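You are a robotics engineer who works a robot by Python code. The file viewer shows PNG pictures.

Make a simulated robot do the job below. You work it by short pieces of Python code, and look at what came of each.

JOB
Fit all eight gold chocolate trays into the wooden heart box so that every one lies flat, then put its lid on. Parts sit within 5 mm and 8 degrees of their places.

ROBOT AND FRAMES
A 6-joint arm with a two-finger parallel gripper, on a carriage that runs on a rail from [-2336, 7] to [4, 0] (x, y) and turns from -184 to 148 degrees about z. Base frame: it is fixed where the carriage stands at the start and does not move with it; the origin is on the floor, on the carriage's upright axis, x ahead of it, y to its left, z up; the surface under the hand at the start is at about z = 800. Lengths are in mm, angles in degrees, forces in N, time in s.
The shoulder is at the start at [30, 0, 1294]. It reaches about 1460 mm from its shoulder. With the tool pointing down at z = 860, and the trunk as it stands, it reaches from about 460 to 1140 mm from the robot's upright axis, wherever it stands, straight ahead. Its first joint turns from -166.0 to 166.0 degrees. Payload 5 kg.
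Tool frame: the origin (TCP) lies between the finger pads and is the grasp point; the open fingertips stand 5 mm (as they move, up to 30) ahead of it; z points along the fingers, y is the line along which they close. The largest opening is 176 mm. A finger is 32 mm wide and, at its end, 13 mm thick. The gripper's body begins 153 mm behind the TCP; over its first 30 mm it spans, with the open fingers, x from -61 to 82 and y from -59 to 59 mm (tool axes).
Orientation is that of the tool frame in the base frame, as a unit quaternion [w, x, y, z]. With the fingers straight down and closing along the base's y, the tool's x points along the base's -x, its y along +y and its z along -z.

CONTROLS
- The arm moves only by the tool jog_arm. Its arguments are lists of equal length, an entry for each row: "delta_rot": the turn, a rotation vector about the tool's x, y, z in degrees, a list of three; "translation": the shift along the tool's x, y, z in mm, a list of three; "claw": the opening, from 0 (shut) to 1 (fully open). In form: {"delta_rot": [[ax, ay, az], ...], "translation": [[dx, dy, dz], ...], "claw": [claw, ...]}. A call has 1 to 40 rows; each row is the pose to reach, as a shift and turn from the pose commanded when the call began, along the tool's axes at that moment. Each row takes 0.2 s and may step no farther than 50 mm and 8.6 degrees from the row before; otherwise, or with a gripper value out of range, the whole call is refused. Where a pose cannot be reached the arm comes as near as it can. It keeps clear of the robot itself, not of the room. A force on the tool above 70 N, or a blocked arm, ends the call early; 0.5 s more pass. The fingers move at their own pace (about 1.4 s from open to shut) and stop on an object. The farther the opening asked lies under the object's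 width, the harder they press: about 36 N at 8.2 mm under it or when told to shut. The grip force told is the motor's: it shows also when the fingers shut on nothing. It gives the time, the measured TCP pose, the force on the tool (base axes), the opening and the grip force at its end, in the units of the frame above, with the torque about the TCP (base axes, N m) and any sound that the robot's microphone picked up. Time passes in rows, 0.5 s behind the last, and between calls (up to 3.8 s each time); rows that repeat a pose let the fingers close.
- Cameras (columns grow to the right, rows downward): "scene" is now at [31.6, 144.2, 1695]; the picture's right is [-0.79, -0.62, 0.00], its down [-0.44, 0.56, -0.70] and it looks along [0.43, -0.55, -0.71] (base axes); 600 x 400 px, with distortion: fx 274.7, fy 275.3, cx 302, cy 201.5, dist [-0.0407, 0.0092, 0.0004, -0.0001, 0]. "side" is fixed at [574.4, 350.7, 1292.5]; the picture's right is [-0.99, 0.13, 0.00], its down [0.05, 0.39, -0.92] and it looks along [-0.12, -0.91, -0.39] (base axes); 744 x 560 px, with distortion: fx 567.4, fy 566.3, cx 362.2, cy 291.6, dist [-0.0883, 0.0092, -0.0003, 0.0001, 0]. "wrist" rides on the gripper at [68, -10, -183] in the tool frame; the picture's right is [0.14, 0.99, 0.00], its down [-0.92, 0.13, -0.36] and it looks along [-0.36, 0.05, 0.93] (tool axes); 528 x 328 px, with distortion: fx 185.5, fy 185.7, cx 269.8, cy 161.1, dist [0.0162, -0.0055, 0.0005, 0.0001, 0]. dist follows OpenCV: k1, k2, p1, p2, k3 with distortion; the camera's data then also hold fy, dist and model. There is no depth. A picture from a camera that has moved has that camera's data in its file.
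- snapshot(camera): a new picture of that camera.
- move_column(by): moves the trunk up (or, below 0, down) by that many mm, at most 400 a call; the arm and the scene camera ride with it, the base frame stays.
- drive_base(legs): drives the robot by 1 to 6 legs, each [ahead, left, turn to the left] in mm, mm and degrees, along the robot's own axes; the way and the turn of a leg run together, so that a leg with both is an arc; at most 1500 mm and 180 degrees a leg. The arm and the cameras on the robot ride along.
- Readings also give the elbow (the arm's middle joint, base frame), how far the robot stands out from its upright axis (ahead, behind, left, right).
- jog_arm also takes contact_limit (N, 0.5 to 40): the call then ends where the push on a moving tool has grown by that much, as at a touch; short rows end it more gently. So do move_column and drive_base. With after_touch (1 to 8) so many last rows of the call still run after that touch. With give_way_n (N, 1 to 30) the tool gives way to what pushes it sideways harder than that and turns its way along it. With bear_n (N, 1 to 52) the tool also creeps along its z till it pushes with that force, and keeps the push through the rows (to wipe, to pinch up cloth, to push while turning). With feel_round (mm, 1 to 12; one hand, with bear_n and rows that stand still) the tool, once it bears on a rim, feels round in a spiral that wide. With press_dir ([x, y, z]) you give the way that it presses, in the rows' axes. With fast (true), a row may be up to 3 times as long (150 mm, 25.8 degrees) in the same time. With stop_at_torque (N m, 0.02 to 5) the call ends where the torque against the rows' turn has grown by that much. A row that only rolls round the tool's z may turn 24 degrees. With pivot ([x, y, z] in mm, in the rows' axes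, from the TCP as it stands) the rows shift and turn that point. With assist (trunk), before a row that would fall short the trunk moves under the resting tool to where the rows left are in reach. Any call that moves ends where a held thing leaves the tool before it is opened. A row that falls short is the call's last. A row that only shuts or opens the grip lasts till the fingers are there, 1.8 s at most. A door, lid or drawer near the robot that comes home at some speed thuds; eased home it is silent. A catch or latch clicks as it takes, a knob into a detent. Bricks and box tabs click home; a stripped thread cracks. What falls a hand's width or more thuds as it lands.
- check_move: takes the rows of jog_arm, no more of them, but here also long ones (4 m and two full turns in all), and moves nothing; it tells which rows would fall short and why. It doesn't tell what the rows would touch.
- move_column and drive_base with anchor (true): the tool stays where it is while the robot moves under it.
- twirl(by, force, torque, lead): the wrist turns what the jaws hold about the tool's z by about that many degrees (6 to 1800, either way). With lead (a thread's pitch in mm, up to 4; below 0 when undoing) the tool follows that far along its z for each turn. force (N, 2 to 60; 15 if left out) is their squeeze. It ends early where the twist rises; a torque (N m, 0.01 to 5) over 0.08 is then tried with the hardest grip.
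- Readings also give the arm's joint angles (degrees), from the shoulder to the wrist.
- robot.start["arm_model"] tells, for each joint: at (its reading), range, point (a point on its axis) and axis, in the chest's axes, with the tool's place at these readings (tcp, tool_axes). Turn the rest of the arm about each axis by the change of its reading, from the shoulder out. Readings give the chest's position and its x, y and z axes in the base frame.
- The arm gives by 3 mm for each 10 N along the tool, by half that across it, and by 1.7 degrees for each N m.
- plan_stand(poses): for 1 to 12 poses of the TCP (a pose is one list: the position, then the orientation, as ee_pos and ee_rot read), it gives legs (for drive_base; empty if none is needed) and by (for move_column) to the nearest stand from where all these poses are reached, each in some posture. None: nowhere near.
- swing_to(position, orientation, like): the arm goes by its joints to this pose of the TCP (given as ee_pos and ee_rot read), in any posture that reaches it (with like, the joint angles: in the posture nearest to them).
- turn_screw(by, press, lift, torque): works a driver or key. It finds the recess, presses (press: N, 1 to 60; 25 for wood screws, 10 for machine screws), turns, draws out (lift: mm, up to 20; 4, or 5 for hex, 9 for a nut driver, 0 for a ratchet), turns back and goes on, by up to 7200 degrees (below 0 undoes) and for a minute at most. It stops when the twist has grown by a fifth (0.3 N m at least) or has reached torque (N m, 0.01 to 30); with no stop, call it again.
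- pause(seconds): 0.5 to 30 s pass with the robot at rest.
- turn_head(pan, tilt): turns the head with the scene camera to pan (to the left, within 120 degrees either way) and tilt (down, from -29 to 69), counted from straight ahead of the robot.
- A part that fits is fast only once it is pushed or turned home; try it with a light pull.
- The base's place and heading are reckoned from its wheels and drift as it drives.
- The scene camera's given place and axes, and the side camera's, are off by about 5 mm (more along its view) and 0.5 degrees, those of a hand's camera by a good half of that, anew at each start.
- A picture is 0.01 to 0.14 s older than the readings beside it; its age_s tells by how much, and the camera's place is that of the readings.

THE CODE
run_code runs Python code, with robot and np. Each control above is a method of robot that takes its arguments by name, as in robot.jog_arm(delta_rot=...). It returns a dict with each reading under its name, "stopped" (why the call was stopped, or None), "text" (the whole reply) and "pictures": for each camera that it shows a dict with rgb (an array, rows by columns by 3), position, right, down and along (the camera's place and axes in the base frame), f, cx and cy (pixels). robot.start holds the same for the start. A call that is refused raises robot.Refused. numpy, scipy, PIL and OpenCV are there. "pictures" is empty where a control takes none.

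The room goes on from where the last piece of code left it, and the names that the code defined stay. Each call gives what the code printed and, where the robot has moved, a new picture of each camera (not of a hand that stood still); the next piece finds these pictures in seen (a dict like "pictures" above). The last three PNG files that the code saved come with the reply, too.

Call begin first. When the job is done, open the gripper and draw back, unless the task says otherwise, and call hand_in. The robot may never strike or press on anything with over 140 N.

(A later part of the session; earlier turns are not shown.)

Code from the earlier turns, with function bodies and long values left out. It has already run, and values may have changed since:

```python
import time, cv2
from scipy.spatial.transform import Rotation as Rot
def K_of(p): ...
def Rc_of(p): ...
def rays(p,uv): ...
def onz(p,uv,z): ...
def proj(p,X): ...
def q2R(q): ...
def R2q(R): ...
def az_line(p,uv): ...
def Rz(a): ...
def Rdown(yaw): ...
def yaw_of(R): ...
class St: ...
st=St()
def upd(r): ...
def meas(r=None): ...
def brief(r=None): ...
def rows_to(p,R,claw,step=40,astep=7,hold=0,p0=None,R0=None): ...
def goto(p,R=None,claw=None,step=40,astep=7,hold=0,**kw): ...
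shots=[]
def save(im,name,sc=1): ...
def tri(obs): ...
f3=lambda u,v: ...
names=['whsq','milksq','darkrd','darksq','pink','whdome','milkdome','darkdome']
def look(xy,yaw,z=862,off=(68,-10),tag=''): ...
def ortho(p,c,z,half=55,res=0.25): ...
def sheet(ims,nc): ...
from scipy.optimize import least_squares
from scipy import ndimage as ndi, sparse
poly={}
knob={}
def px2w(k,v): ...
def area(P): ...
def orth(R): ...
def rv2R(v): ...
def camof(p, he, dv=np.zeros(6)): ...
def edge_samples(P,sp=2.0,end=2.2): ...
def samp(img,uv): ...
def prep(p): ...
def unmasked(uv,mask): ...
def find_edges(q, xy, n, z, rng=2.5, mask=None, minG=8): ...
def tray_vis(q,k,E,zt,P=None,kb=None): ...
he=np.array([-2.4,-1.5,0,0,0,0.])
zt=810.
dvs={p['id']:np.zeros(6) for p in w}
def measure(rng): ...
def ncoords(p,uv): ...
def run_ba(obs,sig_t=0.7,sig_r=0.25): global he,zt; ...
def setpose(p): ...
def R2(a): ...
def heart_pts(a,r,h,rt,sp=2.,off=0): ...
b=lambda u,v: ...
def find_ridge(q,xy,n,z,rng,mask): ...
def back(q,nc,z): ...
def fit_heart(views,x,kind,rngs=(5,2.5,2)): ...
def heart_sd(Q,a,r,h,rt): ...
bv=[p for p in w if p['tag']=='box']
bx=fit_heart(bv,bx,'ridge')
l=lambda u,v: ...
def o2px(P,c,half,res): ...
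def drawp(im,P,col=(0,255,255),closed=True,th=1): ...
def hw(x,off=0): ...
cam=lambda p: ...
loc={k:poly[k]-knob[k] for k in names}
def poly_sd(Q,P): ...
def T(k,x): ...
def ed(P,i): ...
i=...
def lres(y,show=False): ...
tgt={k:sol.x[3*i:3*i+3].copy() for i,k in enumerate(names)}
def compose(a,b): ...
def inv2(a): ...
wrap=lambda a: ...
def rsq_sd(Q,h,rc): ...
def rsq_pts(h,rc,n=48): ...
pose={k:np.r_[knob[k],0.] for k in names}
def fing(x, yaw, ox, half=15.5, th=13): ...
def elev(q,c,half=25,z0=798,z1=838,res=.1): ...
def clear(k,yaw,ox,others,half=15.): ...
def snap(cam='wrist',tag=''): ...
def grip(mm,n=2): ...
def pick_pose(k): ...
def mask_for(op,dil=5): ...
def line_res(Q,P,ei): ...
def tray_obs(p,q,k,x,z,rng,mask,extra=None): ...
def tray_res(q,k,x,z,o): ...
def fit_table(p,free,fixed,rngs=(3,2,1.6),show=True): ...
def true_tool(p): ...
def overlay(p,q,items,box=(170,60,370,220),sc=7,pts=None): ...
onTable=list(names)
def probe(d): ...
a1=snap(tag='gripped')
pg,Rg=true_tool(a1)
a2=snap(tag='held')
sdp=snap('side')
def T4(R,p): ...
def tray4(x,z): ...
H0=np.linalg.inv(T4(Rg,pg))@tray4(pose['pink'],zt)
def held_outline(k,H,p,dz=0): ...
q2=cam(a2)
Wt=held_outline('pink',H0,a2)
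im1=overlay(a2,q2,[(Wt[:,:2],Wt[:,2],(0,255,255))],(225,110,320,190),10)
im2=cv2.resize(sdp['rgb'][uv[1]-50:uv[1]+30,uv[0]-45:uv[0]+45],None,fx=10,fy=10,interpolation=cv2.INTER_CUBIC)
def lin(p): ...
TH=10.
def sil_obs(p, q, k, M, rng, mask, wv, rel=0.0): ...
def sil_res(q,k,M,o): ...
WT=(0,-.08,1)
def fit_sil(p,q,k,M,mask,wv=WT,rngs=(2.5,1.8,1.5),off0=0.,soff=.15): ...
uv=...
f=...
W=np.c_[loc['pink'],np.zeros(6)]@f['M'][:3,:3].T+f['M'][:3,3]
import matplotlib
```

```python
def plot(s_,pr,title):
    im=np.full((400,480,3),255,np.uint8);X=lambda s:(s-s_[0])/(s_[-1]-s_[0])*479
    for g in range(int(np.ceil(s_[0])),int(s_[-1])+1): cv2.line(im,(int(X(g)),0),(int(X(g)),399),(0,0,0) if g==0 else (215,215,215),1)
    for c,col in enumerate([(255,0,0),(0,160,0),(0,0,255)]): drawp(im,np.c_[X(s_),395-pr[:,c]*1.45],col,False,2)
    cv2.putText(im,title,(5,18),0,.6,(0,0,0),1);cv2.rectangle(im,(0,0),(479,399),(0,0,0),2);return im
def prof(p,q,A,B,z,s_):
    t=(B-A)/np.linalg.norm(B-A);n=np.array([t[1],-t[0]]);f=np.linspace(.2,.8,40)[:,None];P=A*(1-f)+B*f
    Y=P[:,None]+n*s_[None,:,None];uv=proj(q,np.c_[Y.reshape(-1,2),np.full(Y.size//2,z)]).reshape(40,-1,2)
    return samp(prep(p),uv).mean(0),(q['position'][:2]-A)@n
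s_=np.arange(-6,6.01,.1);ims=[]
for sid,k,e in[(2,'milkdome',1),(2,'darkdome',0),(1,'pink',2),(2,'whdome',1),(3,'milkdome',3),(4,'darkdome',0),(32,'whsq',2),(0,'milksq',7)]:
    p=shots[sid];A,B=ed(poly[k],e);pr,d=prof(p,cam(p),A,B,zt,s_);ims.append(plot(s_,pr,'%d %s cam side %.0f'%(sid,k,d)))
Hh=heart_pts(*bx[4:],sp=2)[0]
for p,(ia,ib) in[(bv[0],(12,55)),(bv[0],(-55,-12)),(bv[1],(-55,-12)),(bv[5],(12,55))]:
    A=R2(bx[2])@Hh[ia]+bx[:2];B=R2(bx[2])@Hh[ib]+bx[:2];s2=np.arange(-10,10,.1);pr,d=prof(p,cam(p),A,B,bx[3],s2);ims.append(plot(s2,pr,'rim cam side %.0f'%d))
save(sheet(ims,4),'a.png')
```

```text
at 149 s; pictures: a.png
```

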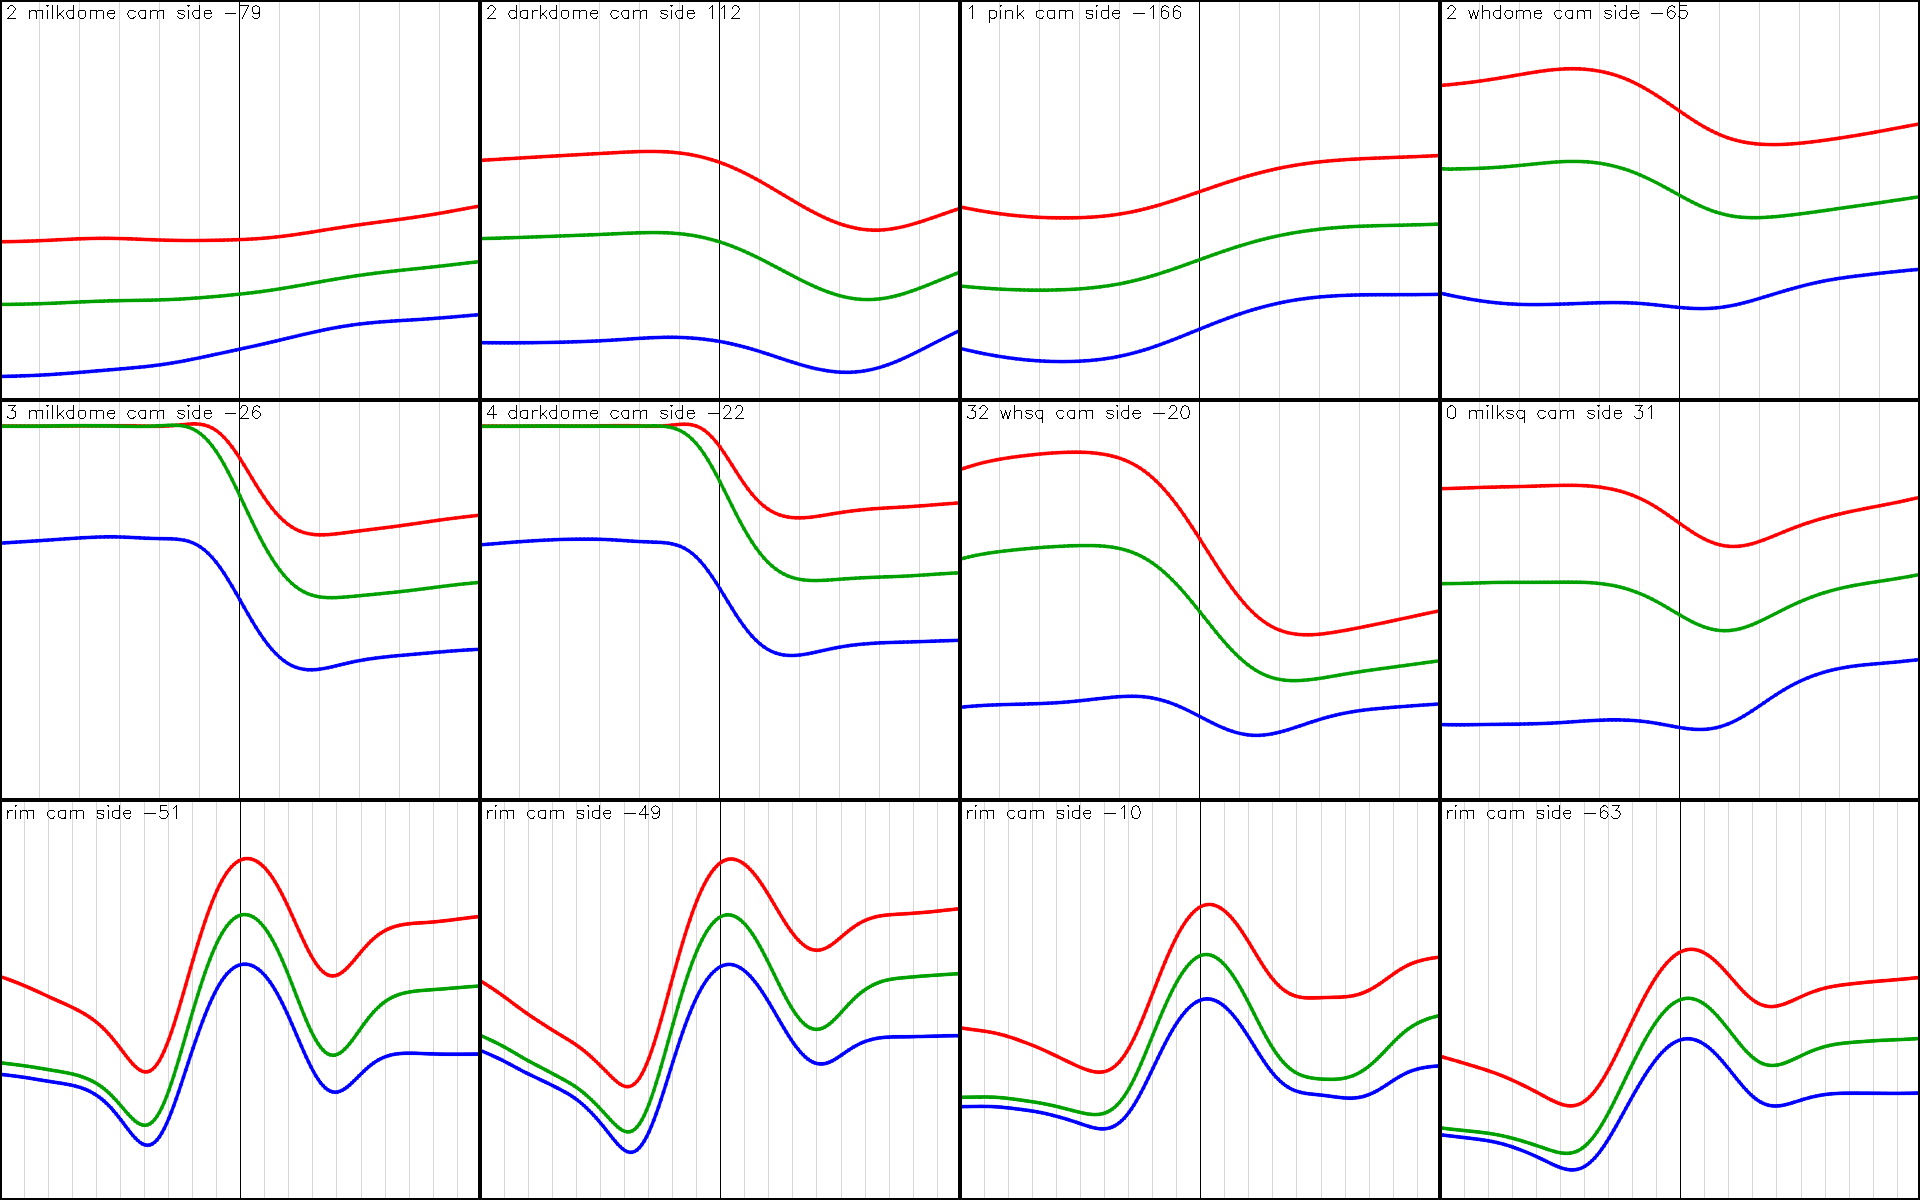

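```python
ZFL=807.6;placed={}      # placed trays: pose in the box frame
def rim_obs(p,q,b,rng,mask):
    P,N=heart_pts(*b[4:]);keep=~((abs(P[:,0])<6)&(P[:,1]>0));P=P[keep];N=N[keep]
    uv,G,ok=find_ridge(q,P@R2(b[2]).T+b[:2],N@R2(b[2]).T,b[3],rng,mask)
    return uv[ok]
def held_mask(p,k,H,base):
    m=np.zeros((328,528),np.uint8);q=camof(p,he);M=T4(p['Rt'],p['pt'])@H
    W=np.vstack([np.c_[loc[k],np.full(len(loc[k]),dz)]@M[:3,:3].T+M[:3,3] for dz in(0,-TH)])
    cv2.fillPoly(m,[cv2.convexHull(np.round(proj(q,W)).astype(np.int32))],1)
    return cv2.dilate(m.astype(np.uint8)|base.astype(np.uint8),np.ones((7,7),np.uint8))>0
def fit_box(p,k=None,H=None,rngs=(4,2,1.6),show=True):
    # pose correction of the hand, with the box (bx) as the reference
    prep(p);mask=mask_for(p['opening']);mask=held_mask(p,k,H,mask) if k else mask;y=np.zeros(6)
    for rng in rngs:
        uv=rim_obs(p,camof(p,he,y),bx,rng,mask);nc=ncoords(p,uv)
        e=lambda y:heart_sd((back(camof(p,he,y),nc,bx[3])-bx[:2])@R2(bx[2]),*bx[4:])
        sol=least_squares(lambda y:np.r_[e(y)/.3,y/[3,3,.5,.08,.08,2]*2.5],y,loss='cauchy');y=sol.x
    dvs[p['id']]=y;ee=e(y);good=abs(ee)<.6
    if show: print('  box fit dv',y.round(2),'n',good.sum(),'/',len(ee),'rms %.2f'%ee[good].std())
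    return camof(p,he,y),uv
def plan2(M): return np.r_[M[:2,3],np.degrees(np.arctan2(M[1,0],M[0,0]))]
def tool4(p): pt,Rt=true_tool(p);return T4(Rt,pt)
def inbox(M): x=compose(inv2(bx[:3]),plan2(M));x[2]=wrap(x[2]);return x
def err_w(k,x,goal):
    # world-axes error of box-frame pose x against goal
    return np.r_[R2(bx[2])@(x[:2]-goal[:2]),wrap(x[2]-goal[2])]
def tool_for(k,H,goal,zbot):
    x=compose(bx[:3],goal);M=tray4(x,zbot+TH)@np.linalg.inv(H);yaw=yaw_of(M[:3,:3]);R=Rdown(yaw)
    return np.array([x[0],x[1],zbot+TH])-R@H[:3,3],yaw
def dense(P,sp=1.5):
    return np.vstack([np.linspace(P[i],P[(i+1)%len(P)],max(2,int(np.linalg.norm(P[(i+1)%len(P)]-P[i])/sp)),endpoint=False) for i in range(len(P))])
dl={k:dense(loc[k]) for k in names}
def wall_gap(Q):
    # distance to the rim centre line less 2 mm; near the cleft the rim is rounded
    keep=~((abs(Q[:,0])<6)&(Q[:,1]>10));return -heart_sd(Q[keep],*bx[4:])-2.
def gaps(k,x,others=None):
    others=placed if others is None else others;Q=dl[k]@R2(x[2]).T+x[:2];g={'wall':wall_gap(Q).min()}
    for o,y in others.items():
        if o==k: continue
        d=min(poly_sd(Q,T(o,y)).min(),poly_sd(T(o,y),T(k,x)).min())
        if d<8: g[o]=d
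    return {a:round(float(b),2) for a,b in g.items()}
def view_box(p,q,k=None,M=None,pts=None,box=(170,40,370,200),sc=7):
    it=[(hw(bx),bx[3],(0,255,0))]+[(T(o,compose(bx[:3],y)),ZFL+TH,(255,0,255)) for o,y in placed.items()]
    if k: W=np.c_[loc[k],np.zeros(len(loc[k]))]@M[:3,:3].T+M[:3,3];it.append((W[:,:2],W[:,2],(0,255,255)))
    return overlay(p,q,it,box,sc,pts)
def fitrep(f): return '%s n %d rms %.2f sd %s'%(f['y'].round(2),f['n'],f['rms'],f['sd'].round(2))
k='pink';H=H0
P1,yw=tool_for(k,H,tgt[k],870);print(P1,yw)
goto([560,-600,915],-90,step=25,astep=5);goto([750,-470,915],yw,step=25,astep=5,hold=2);goto([750,-470,880],yw,step=15,hold=3);brief()
a3=snap(tag='overbox');q3,uv=fit_box(a3,k,H)
WR=(0.3,-1,0)
f=fit_sil(a3,q3,k,tool4(a3)@H,mask_for(a3['opening']),wv=(0.05,-1,0),soff=1);print(fitrep(f))
save(view_box(a3,q3,k,tool4(a3)@H,np.vstack([uv,f['o']['uv']]),box=(170,60,380,230)),'a.png')
```

```text
[ 728.93913706 -414.02579489  913.63001148] -33.113152403672906
pos [ 749.3 -468.6  880.9] yaw -33.14 tilt 0.49 F [0.4, 0.0, 0.1] M [0.0, -0.02, 0.01] open 23.8 grip 17.1 stop None
  box fit dv [ 0.23 -0.63 -0.08  0.    0.01 -0.02] n 194 / 194 rms 0.14
[-0.79 -0.25  0.17 -0.55] n 93 rms 0.20 sd [0.2  0.19 0.39 0.13]
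at 156 s; pictures: scene, wrist, side, a.png
```

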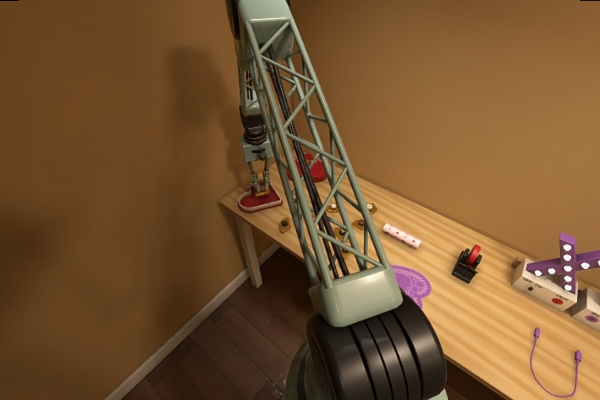

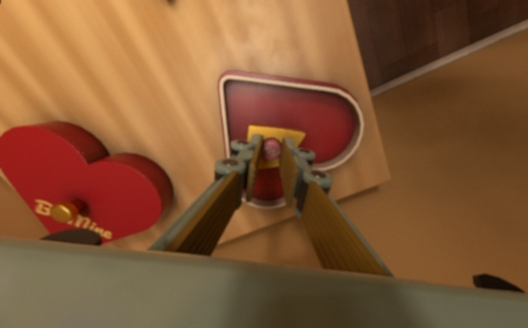

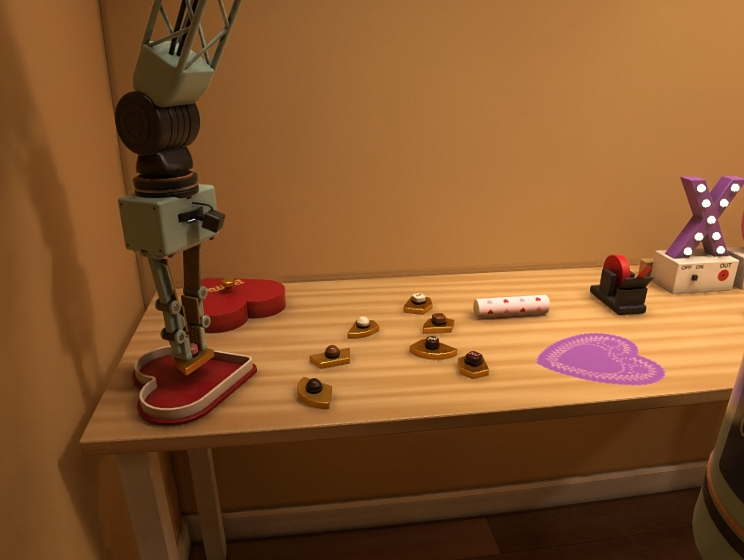

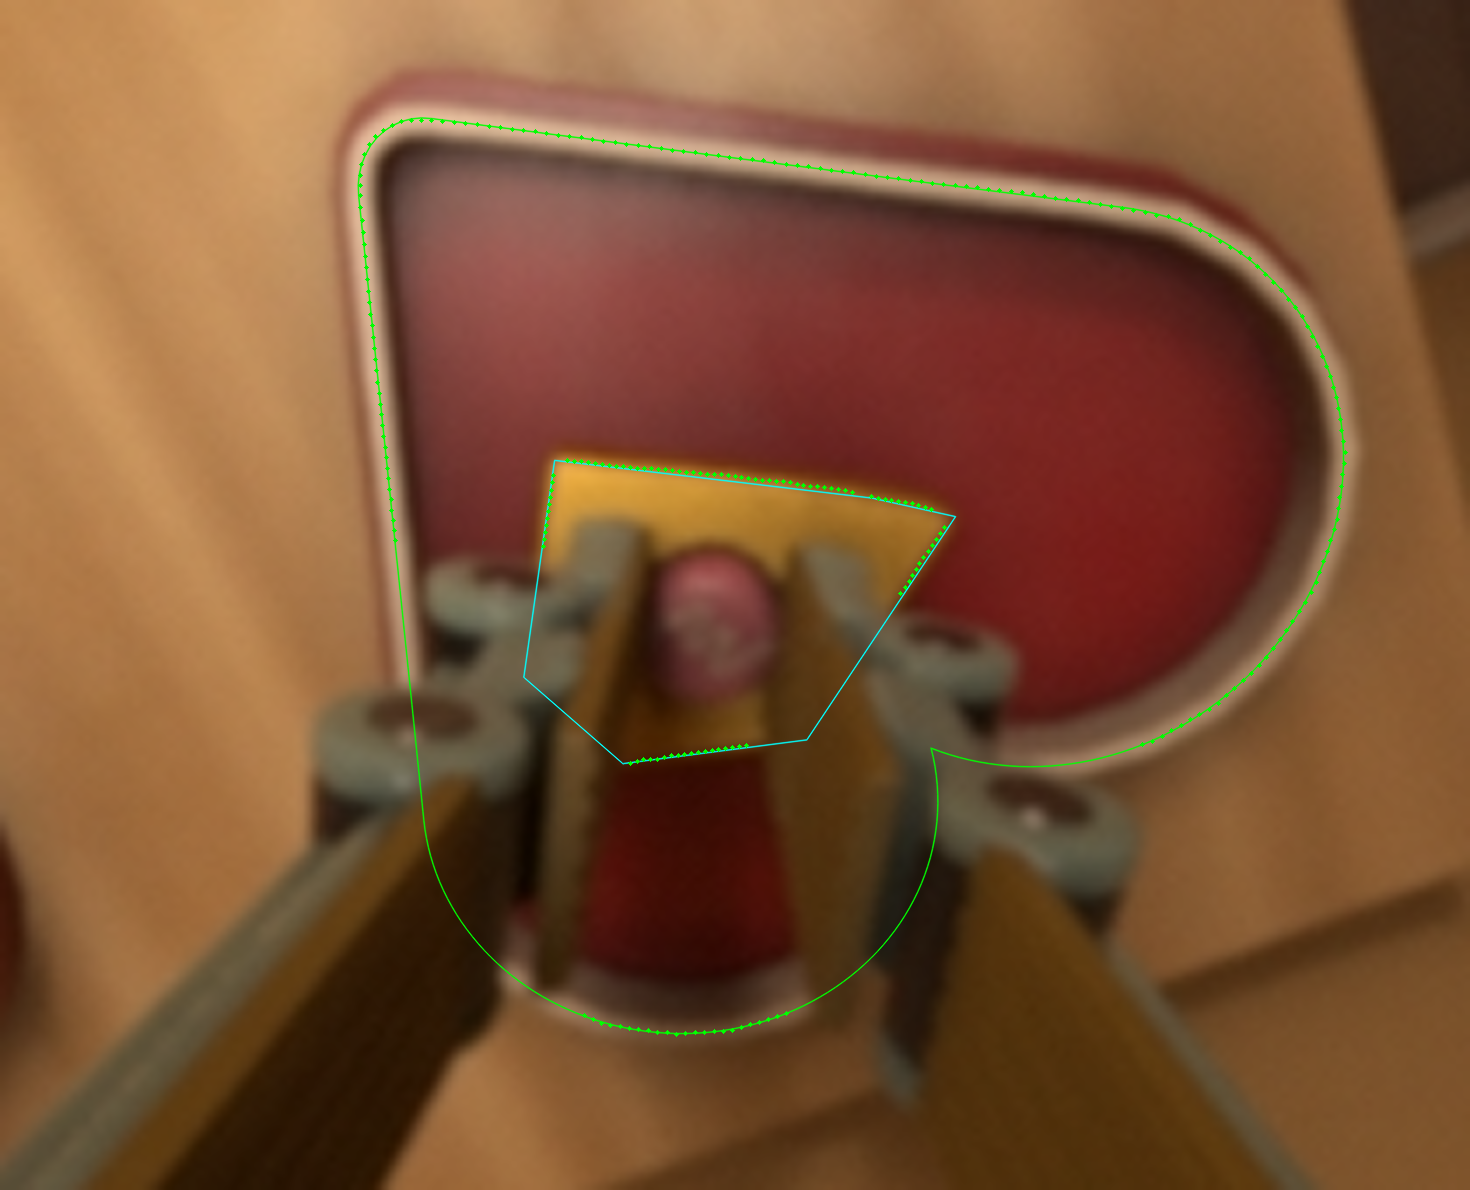

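```python
def sil_obs(p,q,k,M,rng,mask,wv,top=False):
    E=edge_samples(loc[k],1.2,1.8);P=np.c_[E[:,1:3],0*E[:,0]]@M[:3,:3].T+M[:3,3];N=np.c_[E[:,3:5],0*E[:,0]]@M[:3,:3].T
    d=q['position']-P;side=(d*N).sum(1);near=side>0;dz=np.where(near,-1.5 if top else -TH+.3,-.3);X=P+dz[:,None]*M[:3,2]
    ok=np.ones(len(X),bool);d=q['position']-X
    for h in(0,5,10,15):
        Y=X+d*((h-dz)/d[:,2])[:,None];ok&=near|(np.linalg.norm(Y[:,:2]-M[:2,3],axis=1)>(17 if 'sq' in k else 15))
    uv=proj(q,X);tt=proj(q,X+np.cross(M[:3,2],N)*.5)-uv;tt/=np.linalg.norm(tt,axis=1,keepdims=True)
    nn=np.c_[tt[:,1],-tt[:,0]];dn=proj(q,X+N*.5)-uv;nn*=np.sign((nn*dn).sum(1))[:,None];sc=(nn*dn).sum(1)*2
    s_=np.arange(-rng-1.5,rng+1.51,.125);L=prep(p)
    pr=sum(samp(L,uv[:,None]+nn[:,None]*s_[None,:,None]+tt[:,None]*o) for o in(-.8,0,.8))/3
    f=pr@np.array(wv);g=f[:,8:]-f[:,:-8];sg=s_[4:-4];gi=np.where(abs(sg)<=rng,g,-99);j=gi.argmax(1);G=gi.max(1)
    wg=np.clip(g-.55*G[:,None],0,None)*(abs(sg[None]-sg[j][:,None])<1.6);off=(wg*sg).sum(1)/np.maximum(wg.sum(1),1e-9)
    ok&=(abs(sg[j])<rng-.1)&(G>4)&unmasked(uv,mask)&unmasked(uv+nn*1.5,mask)
    u=(uv+nn*off[:,None])[ok]
    if len(u)<3: return None
    ei=E[ok,0].astype(int);cnt=np.bincount(ei)[ei]
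    return dict(uv=u,nc=ncoords(p,u),ei=ei,dz=dz[ok],w=sc[ok]/.35*np.clip(G[ok]/12,.3,1)*np.minimum(1,(12/cnt)**.3),G=G[ok])
def fit_sil(p,q,k,M,mask,mode,rngs=(2.5,1.8,1.5),soff=.2):
    wv,top,off0={'table':((0,-.3,1),False,OFFT),'red':((0,-1,.5),True,OFFR)}[mode]
    y=np.zeros(4);y[3]=off0
    Mx=lambda y:M@T4(Rz(y[2]),[y[0],y[1],0])
    for rng in rngs:
        o=sil_obs(p,q,k,Mx(y),rng,mask,wv,top)
        if o is None: return None
        sol=least_squares(lambda y:np.r_[(sil_res(q,k,Mx(y),o)-y[3])*o['w'],(y[3]-off0)/soff*2,y[:3]*.3],y,loss='soft_l1');y=sol.x
    e=sil_res(q,k,Mx(y),o)-y[3];cov=np.linalg.inv(sol.jac.T@sol.jac)
    return dict(M=Mx(y),y=y,n=len(e),rms=e.std(),sd=np.sqrt(np.diag(cov))*2,o=o)
OFFT=.5;OFFR=0.
for p in [p for p in shots if p['tag'] in('t2','t3','pink_pre','pre','pregrip')]:
    q=cam(p)
    for kk in names:
        uv=proj(q,[[*knob[kk],zt]])
        if not unmasked(uv,np.zeros((328,528),bool))[0] or np.linalg.norm(knob[kk]-q['position'][:2])>150: continue
        f=fit_sil(p,q,kk,tray4(pose[kk],zt),mask_for(p['opening']),'table',soff=1)
        if f: print(p['tag'],kk,fitrep(f))
for p,m in((a1,'table'),(a2,'table'),(a3,'red')):
    f=fit_sil(p,cam(p),k,tool4(p)@H0,mask_for(p['opening']),m,soff=1);print(p['tag'],fitrep(f),(np.linalg.inv(tool4(p))@f['M'])[:3,3].round(2))
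```

```text
t2 whsq [-0.14 -0.05  0.75  1.57] n 70 rms 0.26 sd [0.24 0.19 0.6  0.16]
t2 darkrd [-0.54 -0.23 -0.75  1.  ] n 147 rms 0.31 sd [0.21 0.15 0.47 0.12]
t2 whdome [-0.11 -0.13  0.79  1.38] n 117 rms 0.38 sd [0.3  0.23 0.76 0.2 ]
t3 whdome [ 0.66 -0.23 -0.73  1.19] n 131 rms 0.23 sd [0.17 0.15 0.53 0.11]
t3 milkdome [-0.73 -0.48  0.96  0.98] n 132 rms 0.27 sd [0.27 0.2  0.55 0.16]
t3 darkdome [-0.98 -0.14  0.84  0.76] n 119 rms 0.39 sd [0.23 0.34 0.63 0.19]
pink_pre pink [-0.69  0.65  0.08  1.82] n 76 rms 0.20 sd [0.36 0.39 0.65 0.22]
pink_pre whdome [ 0.86 -1.5   0.46  0.55] n 5 rms 0.06 sd [0.94 1.31 1.16 0.99]
pre pink [-0.96  0.97  0.44  1.27] n 85 rms 0.40 sd [0.34 0.35 0.52 0.19]
pre whdome [-0.42  0.08  0.3   1.51] n 76 rms 0.11 sd [0.18 0.25 0.52 0.18]
pregrip pink [-0.79  1.27  0.51  1.11] n 82 rms 0.17 sd [0.36 0.37 0.51 0.18]
pregrip whdome [-0.59  0.16  0.32  1.41] n 92 rms 0.15 sd [0.17 0.21 0.51 0.15]
gripped [-0.78  1.06  0.34  1.23] n 80 rms 0.14 sd [0.28 0.32 0.52 0.2 ] [ 1.78 -1.09 33.63]
held [-0.56  0.85 -0.2   0.91] n 94 rms 0.26 sd [0.29 0.22 0.56 0.15] [ 1.82 -0.79 33.63]
overbox [0.24 0.08 0.39 0.55] n 93 rms 0.21 sd [0.21 0.19 0.42 0.13] [ 1.91  0.31 33.63]
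at 156 s; pictures: none, as the robot has not moved
```

```python
OFFR=.45
H=H0@T4(Rz(.1),[.12,-.06,0])
def where(k,H,goal,show=True):
    a=snap(tag='servo');q,uv=fit_box(a,k,H,show=False);M=tool4(a)@H;x=inbox(M);e=err_w(k,x,goal);st.a,st.q,st.M,st.uv,st.x=a,q,M,uv,x
    tl=Rot.from_matrix(M[:3,:3]@Rz(plan2(M)[2]).T).as_rotvec(degrees=True)
    st.tl=tl
    if show: print('  err',e.round(2),'zbot %.1f'%(M[2,3]-TH),'tilt',tl[:2].round(2),'gaps',gaps(k,x),'dv',dvs[a['id']][[0,1,5]].round(1),'n',len(uv),'F',st.last['contact_force'])
    return e,M[2,3]-TH
def shift(d,dyaw=0,about=None,dtilt=(0,0),**kw):
    # move by d (base axes) and turn about a point (default: the held tray's centre)
    dR=rv2R([dtilt[0],dtilt[1],0])@Rz(dyaw);c=st.cp+st.cR@H[:3,3] if about is None else about
    kw.setdefault('step',2);kw.setdefault('hold',2)
    return goto(c+dR@(st.cp-c)+np.asarray(d,float),dR@st.cR,**kw)
def servo(k,H,goal,zbot,tol=.3,n=4,lim=5,gain=.85,level=True):
    for i in range(n+1):
        e,z=where(k,H,goal)
        if (np.linalg.norm(e[:2])<tol and abs(e[2])<.35 and abs(z-zbot)<1.) or i==n: break
        g=1 if np.linalg.norm(e[:2])>1.5 else gain
        tl=-st.tl[:2]*.8 if level and np.linalg.norm(st.tl[:2])>.35 else (0,0)
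        r=shift([-e[0]*g,-e[1]*g,(zbot-z) if abs(zbot-z)>.7 else 0],-e[2]*g if abs(e[2])>.15 else 0,dtilt=tl,contact_limit=lim)
        if r['stopped']: print('  STOP',r['stopped']);brief();where(k,H,goal);return False
    return True
def insertion(k,maxd=2.5,bias=None):
    best=None
    for dx in np.arange(-maxd,maxd+.01,.25):
        for dy in np.arange(-maxd,maxd+.01,.25):
            if np.hypot(dx,dy)>maxd: continue
            x=tgt[k]+[dx,dy,0];m=min(gaps(k,x).values())-.1*np.hypot(dx,dy)
            if best is None or m>best[0]: best=(m,x)
    return best[1]
gi=insertion(k,3);print(gi-tgt[k],gaps(k,gi))
P1,yw=tool_for(k,H,gi,832);goto(P1,yw,step=10,hold=2)
servo(k,H,gi,830,tol=.5)
r=shift([0,0,-17],contact_limit=4);brief();where(k,H,gi)
r=shift([0,0,-9],step=1,hold=0,contact_limit=3);brief();where(k,H,gi)
save(view_box(st.a,st.q,k,st.M,box=(170,80,380,250)),'a.png')
```

```text
[2.75 1.   0.  ] {'wall': 3.53}
  err [-1.21 -0.22  0.06] zbot 833.3 tilt [0.32 0.47] gaps {'wall': 2.82} dv [ 0.8 -1.  -0.1] n 204 F [1.3, -0.4, -0.5]
  err [-0.09  0.58  0.11] zbot 829.9 tilt [-0.03  0.05] gaps {'wall': 2.99} dv [ 0.1 -1.5 -0. ] n 203 F [1.3, -0.8, -0.4]
  err [-0.13  0.57  0.1 ] zbot 829.9 tilt [-0.03  0.05] gaps {'wall': 2.97} dv [ 0.1 -1.6 -0. ] n 204 F [1.1, 0.3, -0.4]
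  err [ 0.4  -0.29  0.14] zbot 829.6 tilt [-0.02  0.02] gaps {'wall': 3.94} dv [ 0.4 -1.3  0.1] n 206 F [-0.3, 0.1, -0.8]
pos [ 730.8 -415.4  856.8] yaw -33.10 tilt 0.00 F [0.7, -0.9, -0.6] M [-0.02, -0.02, 0.01] open 23.8 grip 16.8 stop None
  err [0.09 0.1  0.12] zbot 813.5 tilt [-0.05  0.07] gaps {'wall': 3.45} dv [ 1.  -1.3  0.1] n 178 F [0.7, -0.9, -0.6]
pos [ 730.1 -414.9  853.1] yaw -33.10 tilt 0.00 F [0.1, -0.3, 0.2] M [-0.03, 0.01, 0.0] open 23.8 grip 16.9 stop stopped in row 6: the force on the tool changed by as much as was asked; the commanded pose now lies on the row's line, as far along as the tool got
  err [-0.09  0.08  0.17] zbot 809.3 tilt [-0.01  0.06] gaps {'wall': 3.32} dv [ 0.9 -1.4  0.1] n 167 F [0.1, -0.3, 0.2]
at 164 s; pictures: scene, wrist, side, a.png
```

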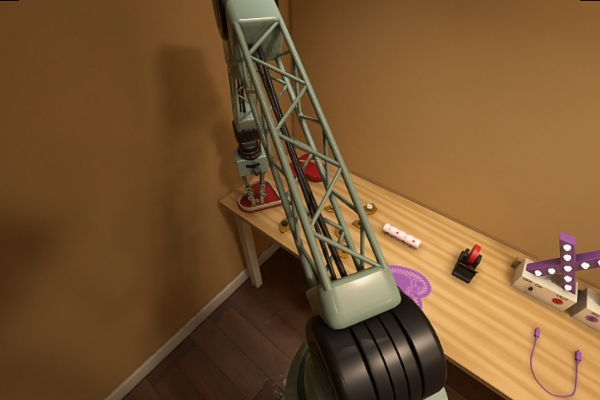

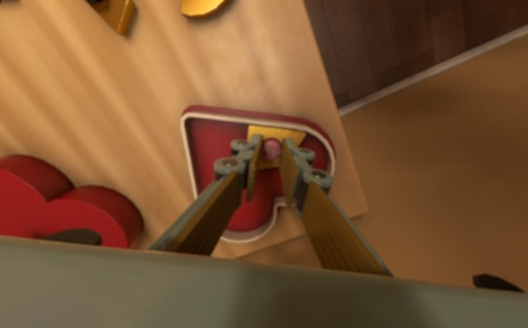

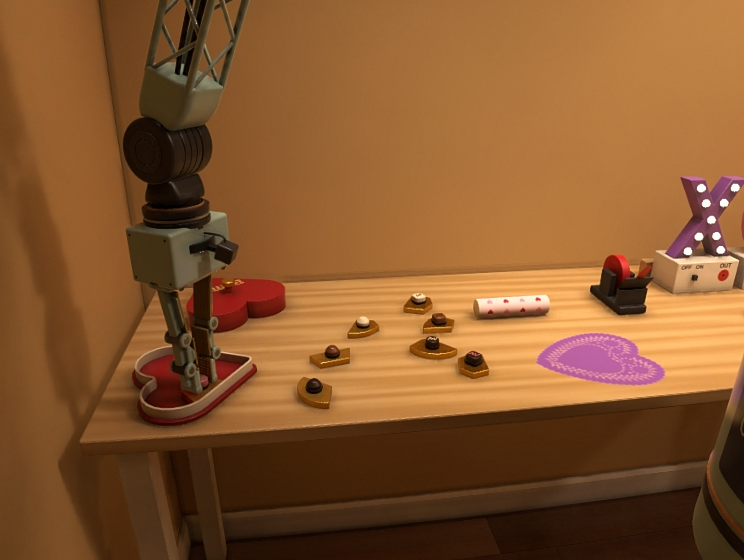

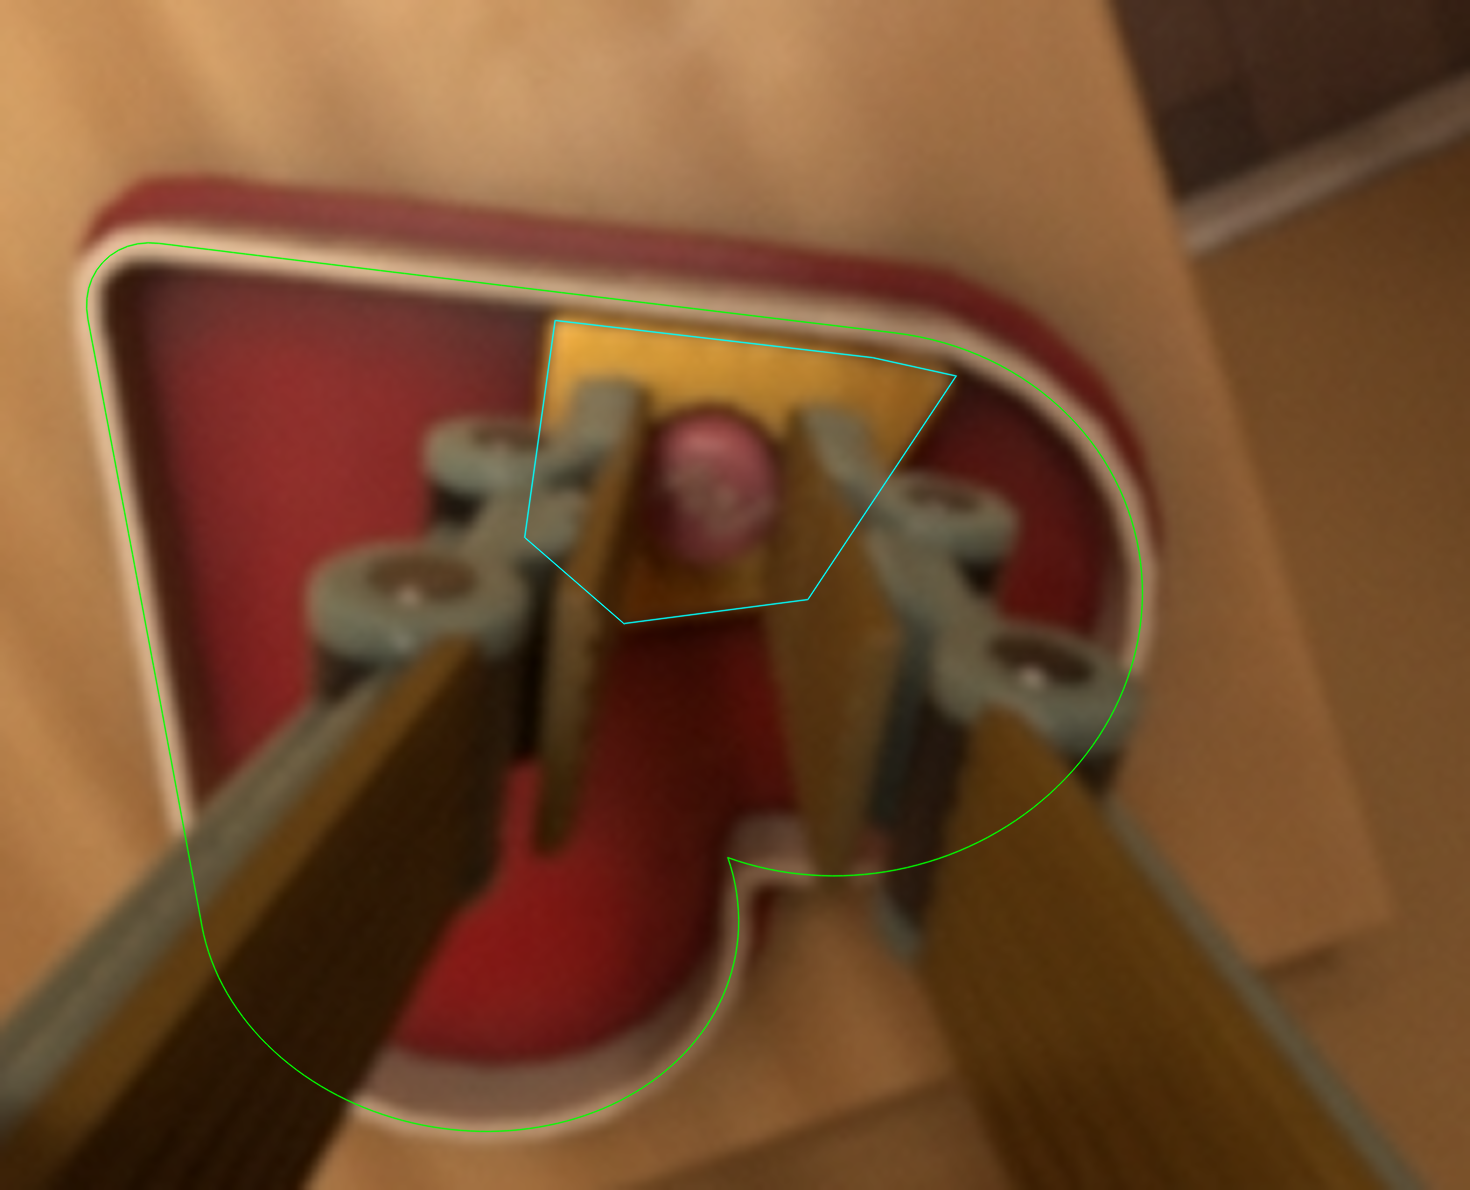

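```python
ZFL=808.3
shift([0,0,.7]);servo(k,H,tgt[k],810,tol=.35,n=3)
out=-(R2(bx[2])@(gi-tgt[k])[:2]);out/=np.linalg.norm(out)
A,B=ed(T(k,compose(bx[:3],tgt[k])),4);t=(B-A)/np.linalg.norm(B-A);out=np.array([t[1],-t[0]]);print(out)
for i in range(5):
    r=shift([*(out*.5),0],hold=4);where(k,H,tgt[k]);F=np.array(r['mean force']);print('    push',round(-F[:2]@out,2),F)
    if -F[:2]@out>2.5: break
```

```text
err [ 1.74 -2.25  0.16] zbot 809.3 tilt [-0.01  0.05] gaps {'wall': 3.36} dv [ 1.  -1.4  0.1] n 167 F [-0.1, -0.8, -0.2]
  err [-0.03  0.35  0.21] zbot 810.5 tilt [-0.15  0.  ] gaps {'wall': 0.23} dv [ 0.5 -1.  -0. ] n 164 F [1.7, -0.6, -0.5]
  err [-0.52 -0.47  0.19] zbot 810.4 tilt [-0.14 -0.05] gaps {'wall': 0.5} dv [ 0.5 -1.   0.1] n 164 F [1.1, -1.4, 0.7]
  err [ 0.21  0.14 -0.26] zbot 810.1 tilt [-0.07 -0.02] gaps {'wall': 0.8} dv [ 0.5 -1.1  0.1] n 164 F [0.0, -0.4, -0.6]
[-0.85176379  0.52392599]
  err [ 0.22  0.01 -0.27] zbot 810.2 tilt [-0.07 -0.02] gaps {'wall': 0.91} dv [ 0.5 -1.2  0.1] n 164 F [0.9, 0.5, -0.7]
    push -0.18 [-0.18  0.06 -0.4 ]
  err [-0.07 -0.23 -0.32] zbot 810.3 tilt [-0.07 -0.01] gaps {'wall': 0.92} dv [ 1.9 -1.8  0. ] n 164 F [0.4, -0.2, -0.5]
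    push 0.96 [ 0.83 -0.49 -0.39]
  err [-0.04 -0.23 -0.33] zbot 810.3 tilt [-0.04  0.03] gaps {'wall': 0.94} dv [ 1.8 -1.8  0.1] n 164 F [1.2, -0.2, 0.3]
    push 0.33 [ 0.26 -0.2  -0.21]
  err [-0.01  0.08 -0.14] zbot 810.4 tilt [-0.1  -0.07] gaps {'wall': 0.63} dv [ 1.7 -1.9  0.2] n 164 F [1.8, -1.1, -0.4]
    push 1.81 [ 1.49 -1.03  0.1 ]
  err [-0.31 -0.37 -0.15] zbot 810.5 tilt [ 0.08 -0.06] gaps {'wall': 0.76} dv [ 2.9 -1.5  0.1] n 165 F [1.6, -0.9, 0.5]
    push 1.89 [ 1.61 -0.99  0.02]
at 173 s; pictures: scene, wrist, side
```

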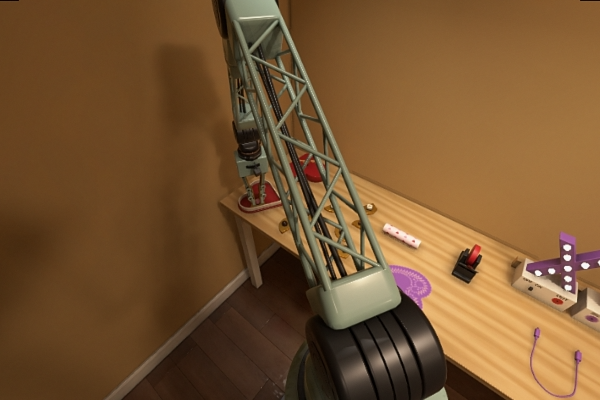

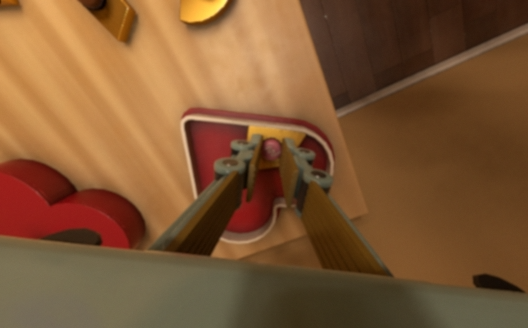

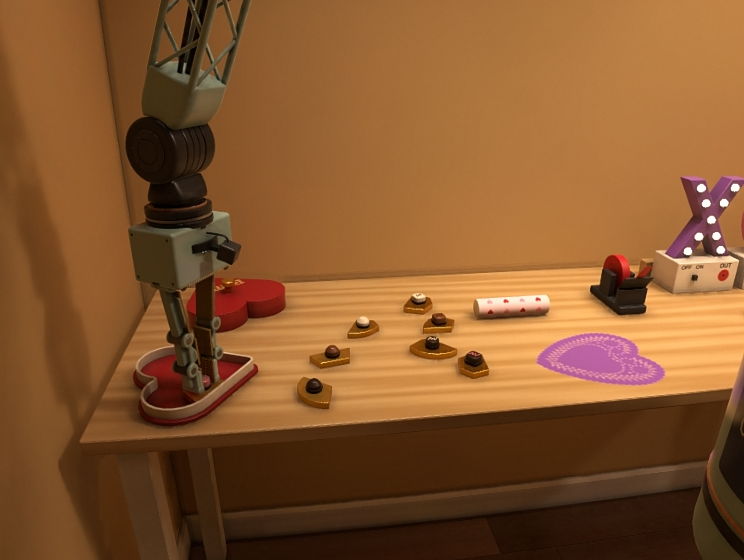

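```python
tan=np.array([out[1],-out[0]]);print(tan)
shift([*(tan*.5-out*.3),-1.2]);where(k,H,tgt[k])
r=shift([0,0,-1.],hold=3);print(r['mean force']);where(k,H,tgt[k])
grip(29.5,4);brief()
goto(st.cp+[0,0,16],step=3,hold=1,contact_limit=5);brief()
goto([st.cp[0],st.cp[1],905],step=15)
placed[k]=st.x.copy();onTable.remove(k)
def rebox(p):
    # take over the hand-fit as a move of the box
    global bx
    dv=dvs[p['id']];b=bx.copy();c=p['pt'][:2];b[:2]=c+R2(-dv[5])@(bx[:2]-dv[:2]-c);b[2]-=dv[5];return b
def meas_placed(p,q,ks,rngs=(2,1.5,1.3),show=True):
    out={};mask=mask_for(p['opening']);z=ZFL+TH
    for k in ks:
        x=compose(bx[:3],placed[k]);x0=x.copy()
        def free(E):
            # leave out edges against the wall or a neighbour
            Q=(E[:,1:3]+E[:,3:5]*3.5-bx[:2])@R2(bx[2]);ok=heart_sd(Q,*bx[4:])<-3
            for o,y in placed.items():
                if o!=k: ok&=poly_sd(Q,T(o,y))>0
            return ok
        for rng in rngs:
            o=tray_obs(p,q,k,x,z,rng,mask)
            if o is None: break
            sol=least_squares(lambda x:np.r_[tray_res(q,k,x,z,o),(x-x0)*.5],x,loss='soft_l1');x=sol.x
        if o is None: continue
        y=compose(inv2(bx[:3]),x);y[2]=tgt[k][2]+wrap(y[2]-tgt[k][2]);out[k]=y
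        if show: print('  ',k,'err',err_w(k,y,tgt[k]).round(2),'n',len(o['ei']),'rms %.2f'%(tray_res(q,k,x,z,o)/o['w']).std(),gaps(k,y))
    return out
ims=[]
for yw in(-33,0):
    c=compose(bx[:3],placed[k]);a=look(c[:2],yw,z=890,off=(60,-10),tag='check');q,uv=fit_box(a);m=meas_placed(a,q,[k]);ims.append(view_box(a,q,box=(200,30,380,190),sc=5));print(rebox(a)[:3].round(2))
save(np.hstack(ims),'a.png')
```

```text
[0.52392599 0.85176379]
  err [ 0.48  0.42 -0.25] zbot 809.1 tilt [-0.14  0.07] gaps {'wall': 0.77} dv [ 1.8 -1.9  0.1] n 164 F [0.4, -0.1, -0.2]
[-0.18, 0.12, 2.54]
  err [ 0.51  0.39 -0.24] zbot 809.1 tilt [-0.07  0.02] gaps {'wall': 0.8} dv [ 1.8 -2.   0.1] n 164 F [0.3, -0.1, 2.9]
pos [ 726.7 -412.   850.8] yaw -33.61 tilt 0.11 F [0.5, 0.2, -0.1] M [-0.02, -0.01, -0.01] open 29.2 grip 0.1 stop None
pos [ 727.7 -412.3  866.2] yaw -33.61 tilt 0.11 F [-0.3, 0.8, 0.4] M [0.02, 0.0, -0.02] open 29.2 grip 0.0 stop None
  box fit dv [ 2.31 -0.85 -0.68 -0.64  0.87 -0.06] n 229 / 234 rms 0.20
   pink err [ 0.58  0.62 -0.6 ] n 127 rms 0.10 {'wall': 0.88}
[ 774.56 -448.95  -72.68]
  box fit dv [ 3.23 -1.77 -1.26 -0.01  0.61 -0.13] n 221 / 240 rms 0.16
   pink err [ 0.36  0.49 -0.7 ] n 127 rms 0.09 {'wall': 0.76}
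[ 773.74 -448.05  -72.62]
at 182 s; pictures: scene, wrist, side, a.png
```

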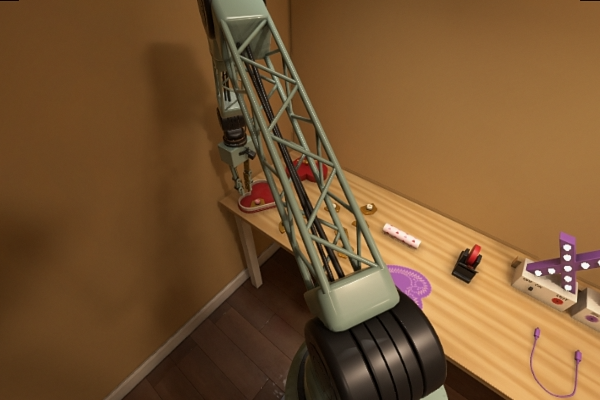

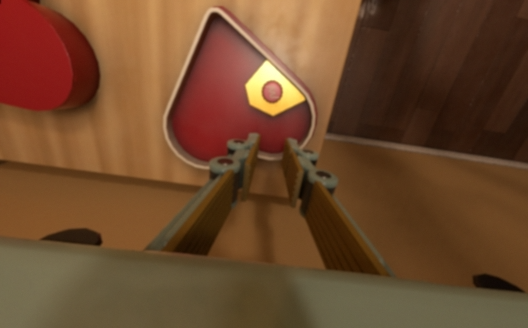

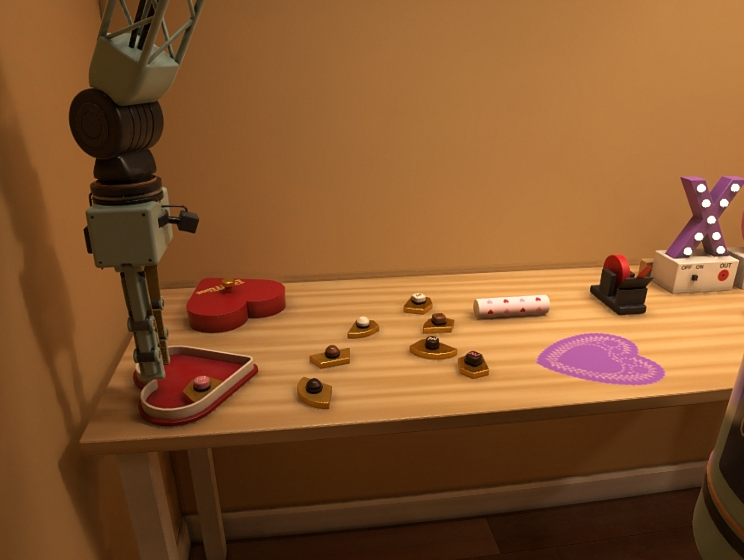

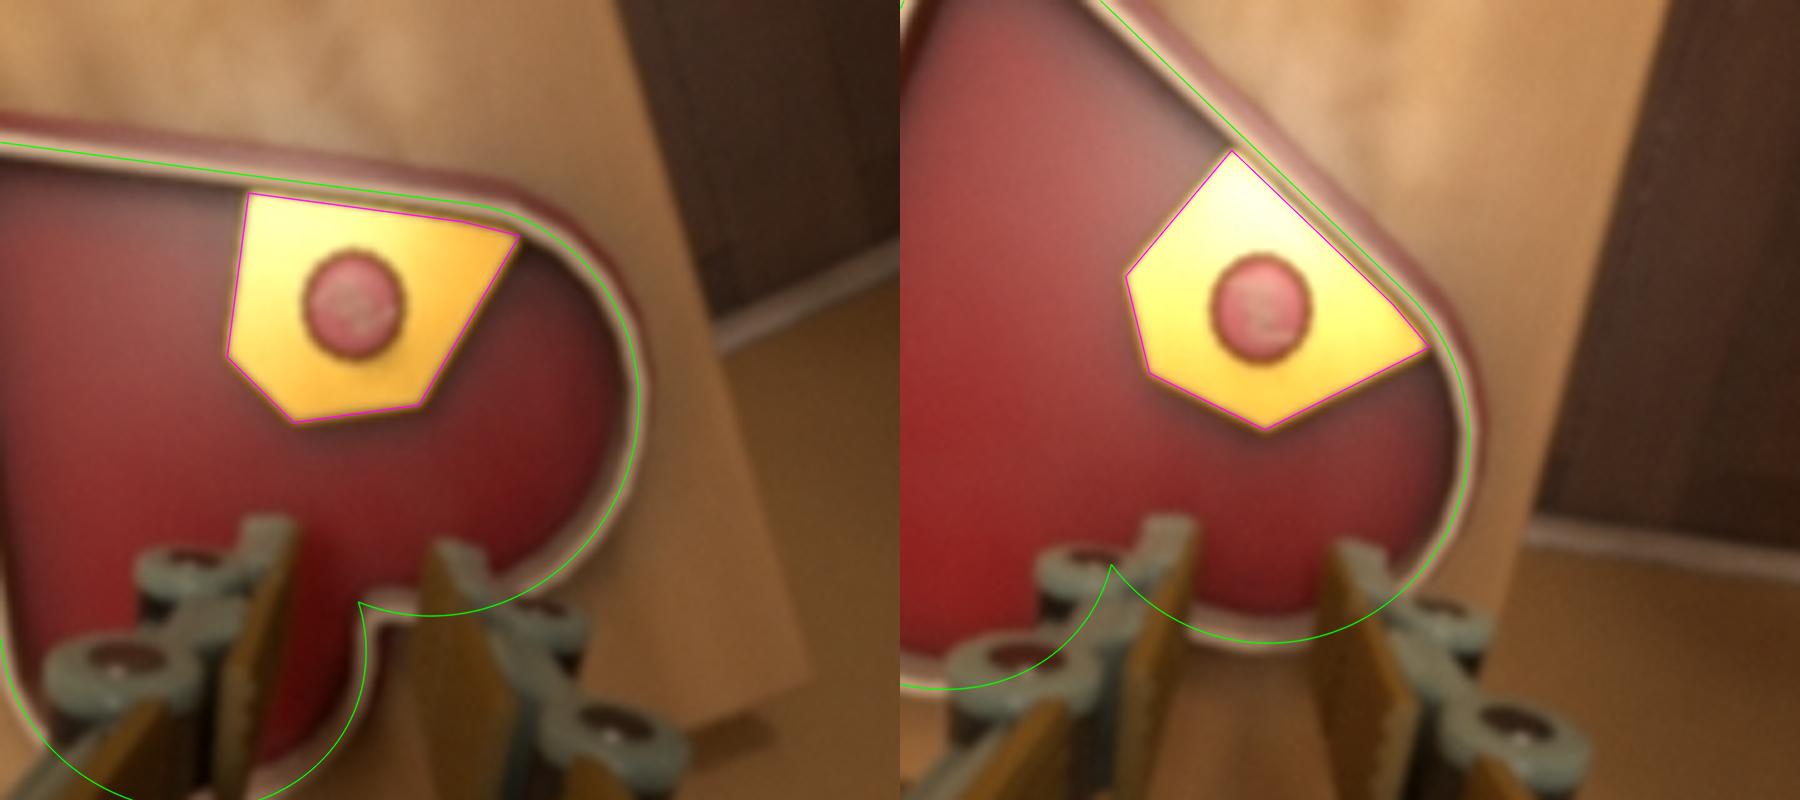

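```python
def rob(r,c=1.): return np.sign(r)*c*np.sqrt(np.log1p((r/c)**2))
def rim_obs(p,q,b,rng,mask):
    P,N=heart_pts(*b[4:]);keep=~((abs(P[:,0])<6)&(P[:,1]>0));P=P[keep];N=N[keep]
    W=P@R2(b[2]).T+b[:2];Nw=N@R2(b[2]).T
    uv,G,ok=find_ridge(q,W,Nw,b[3],rng,mask)
    Bc=samp(prep(p),uv)[:,2]
    for d in(4.5,6.5):
        Bi=samp(prep(p),proj(q,np.c_[W-Nw*d,np.full(len(W),b[3])]))[:,2];ok&=Bi<.72*Bc
    return uv[ok]
def fit_box(p,k=None,H=None,rngs=(3.5,2,1.4),show=True,y0=None):
    prep(p);mask=mask_for(p['opening']);mask=held_mask(p,k,H,mask) if k else mask;y=np.zeros(6) if y0 is None else np.array(y0,float)
    for rng in rngs:
        uv=rim_obs(p,camof(p,he,y),bx,rng,mask);nc=ncoords(p,uv)
        e=lambda y:heart_sd((back(camof(p,he,y),nc,bx[3])-bx[:2])@R2(bx[2]),*bx[4:])
        sol=least_squares(lambda y:np.r_[rob(e(y)/.3),y/[3,3,.5,.08,.08,2]*2.5],y);y=sol.x
    dvs[p['id']]=y;ee=e(y);good=abs(ee)<.6;st.boxfit=(good.sum(),len(ee),ee[good].std())
    if show: print('  box fit dv',y.round(2),'n',good.sum(),'/',len(ee),'rms %.2f'%ee[good].std())
    return camof(p,he,y),uv
bs=[]
for a in shots[-2:]:
    q,uv=fit_box(a);bs.append(rebox(a))
for a in shots[-4:-2]:
    q,uv=fit_box(a,k,H);bs.append(rebox(a))
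print(np.array(bs)[:,:3].round(2));bx=np.mean(bs,0);ms=[]
for a in shots[-2:]:
    q,uv=fit_box(a);ms.append(meas_placed(a,q,[k])[k])
placed[k]=np.mean(ms,0)
```

```text
box fit dv [ 0.84 -1.75  0.1  -0.01  0.01  0.12] n 202 / 202 rms 0.15
  box fit dv [ 2.01 -1.7  -0.83  0.04  0.01  0.06] n 201 / 203 rms 0.14
  box fit dv [ 1.76 -1.94 -0.06  0.01  0.01  0.14] n 163 / 163 rms 0.16
  box fit dv [ 1.74 -1.95 -0.03  0.01  0.01  0.15] n 163 / 163 rms 0.16
[[ 776.   -448.02  -72.86]
 [ 774.8  -448.07  -72.81]
 [ 775.02 -447.96  -72.88]
 [ 775.03 -447.96  -72.89]]
  box fit dv [-0.78  0.01  0.1  -0.01  0.01 -0.  ] n 202 / 202 rms 0.15
   pink err [ 0.16  0.37 -0.39] n 127 rms 0.10 {'wall': 0.66}
  box fit dv [ 0.46  0.05 -0.83  0.04  0.01 -0.06] n 201 / 203 rms 0.14
   pink err [-0.06  0.43 -0.5 ] n 127 rms 0.09 {'wall': 0.53}
at 182 s; pictures: none, as the robot has not moved
```

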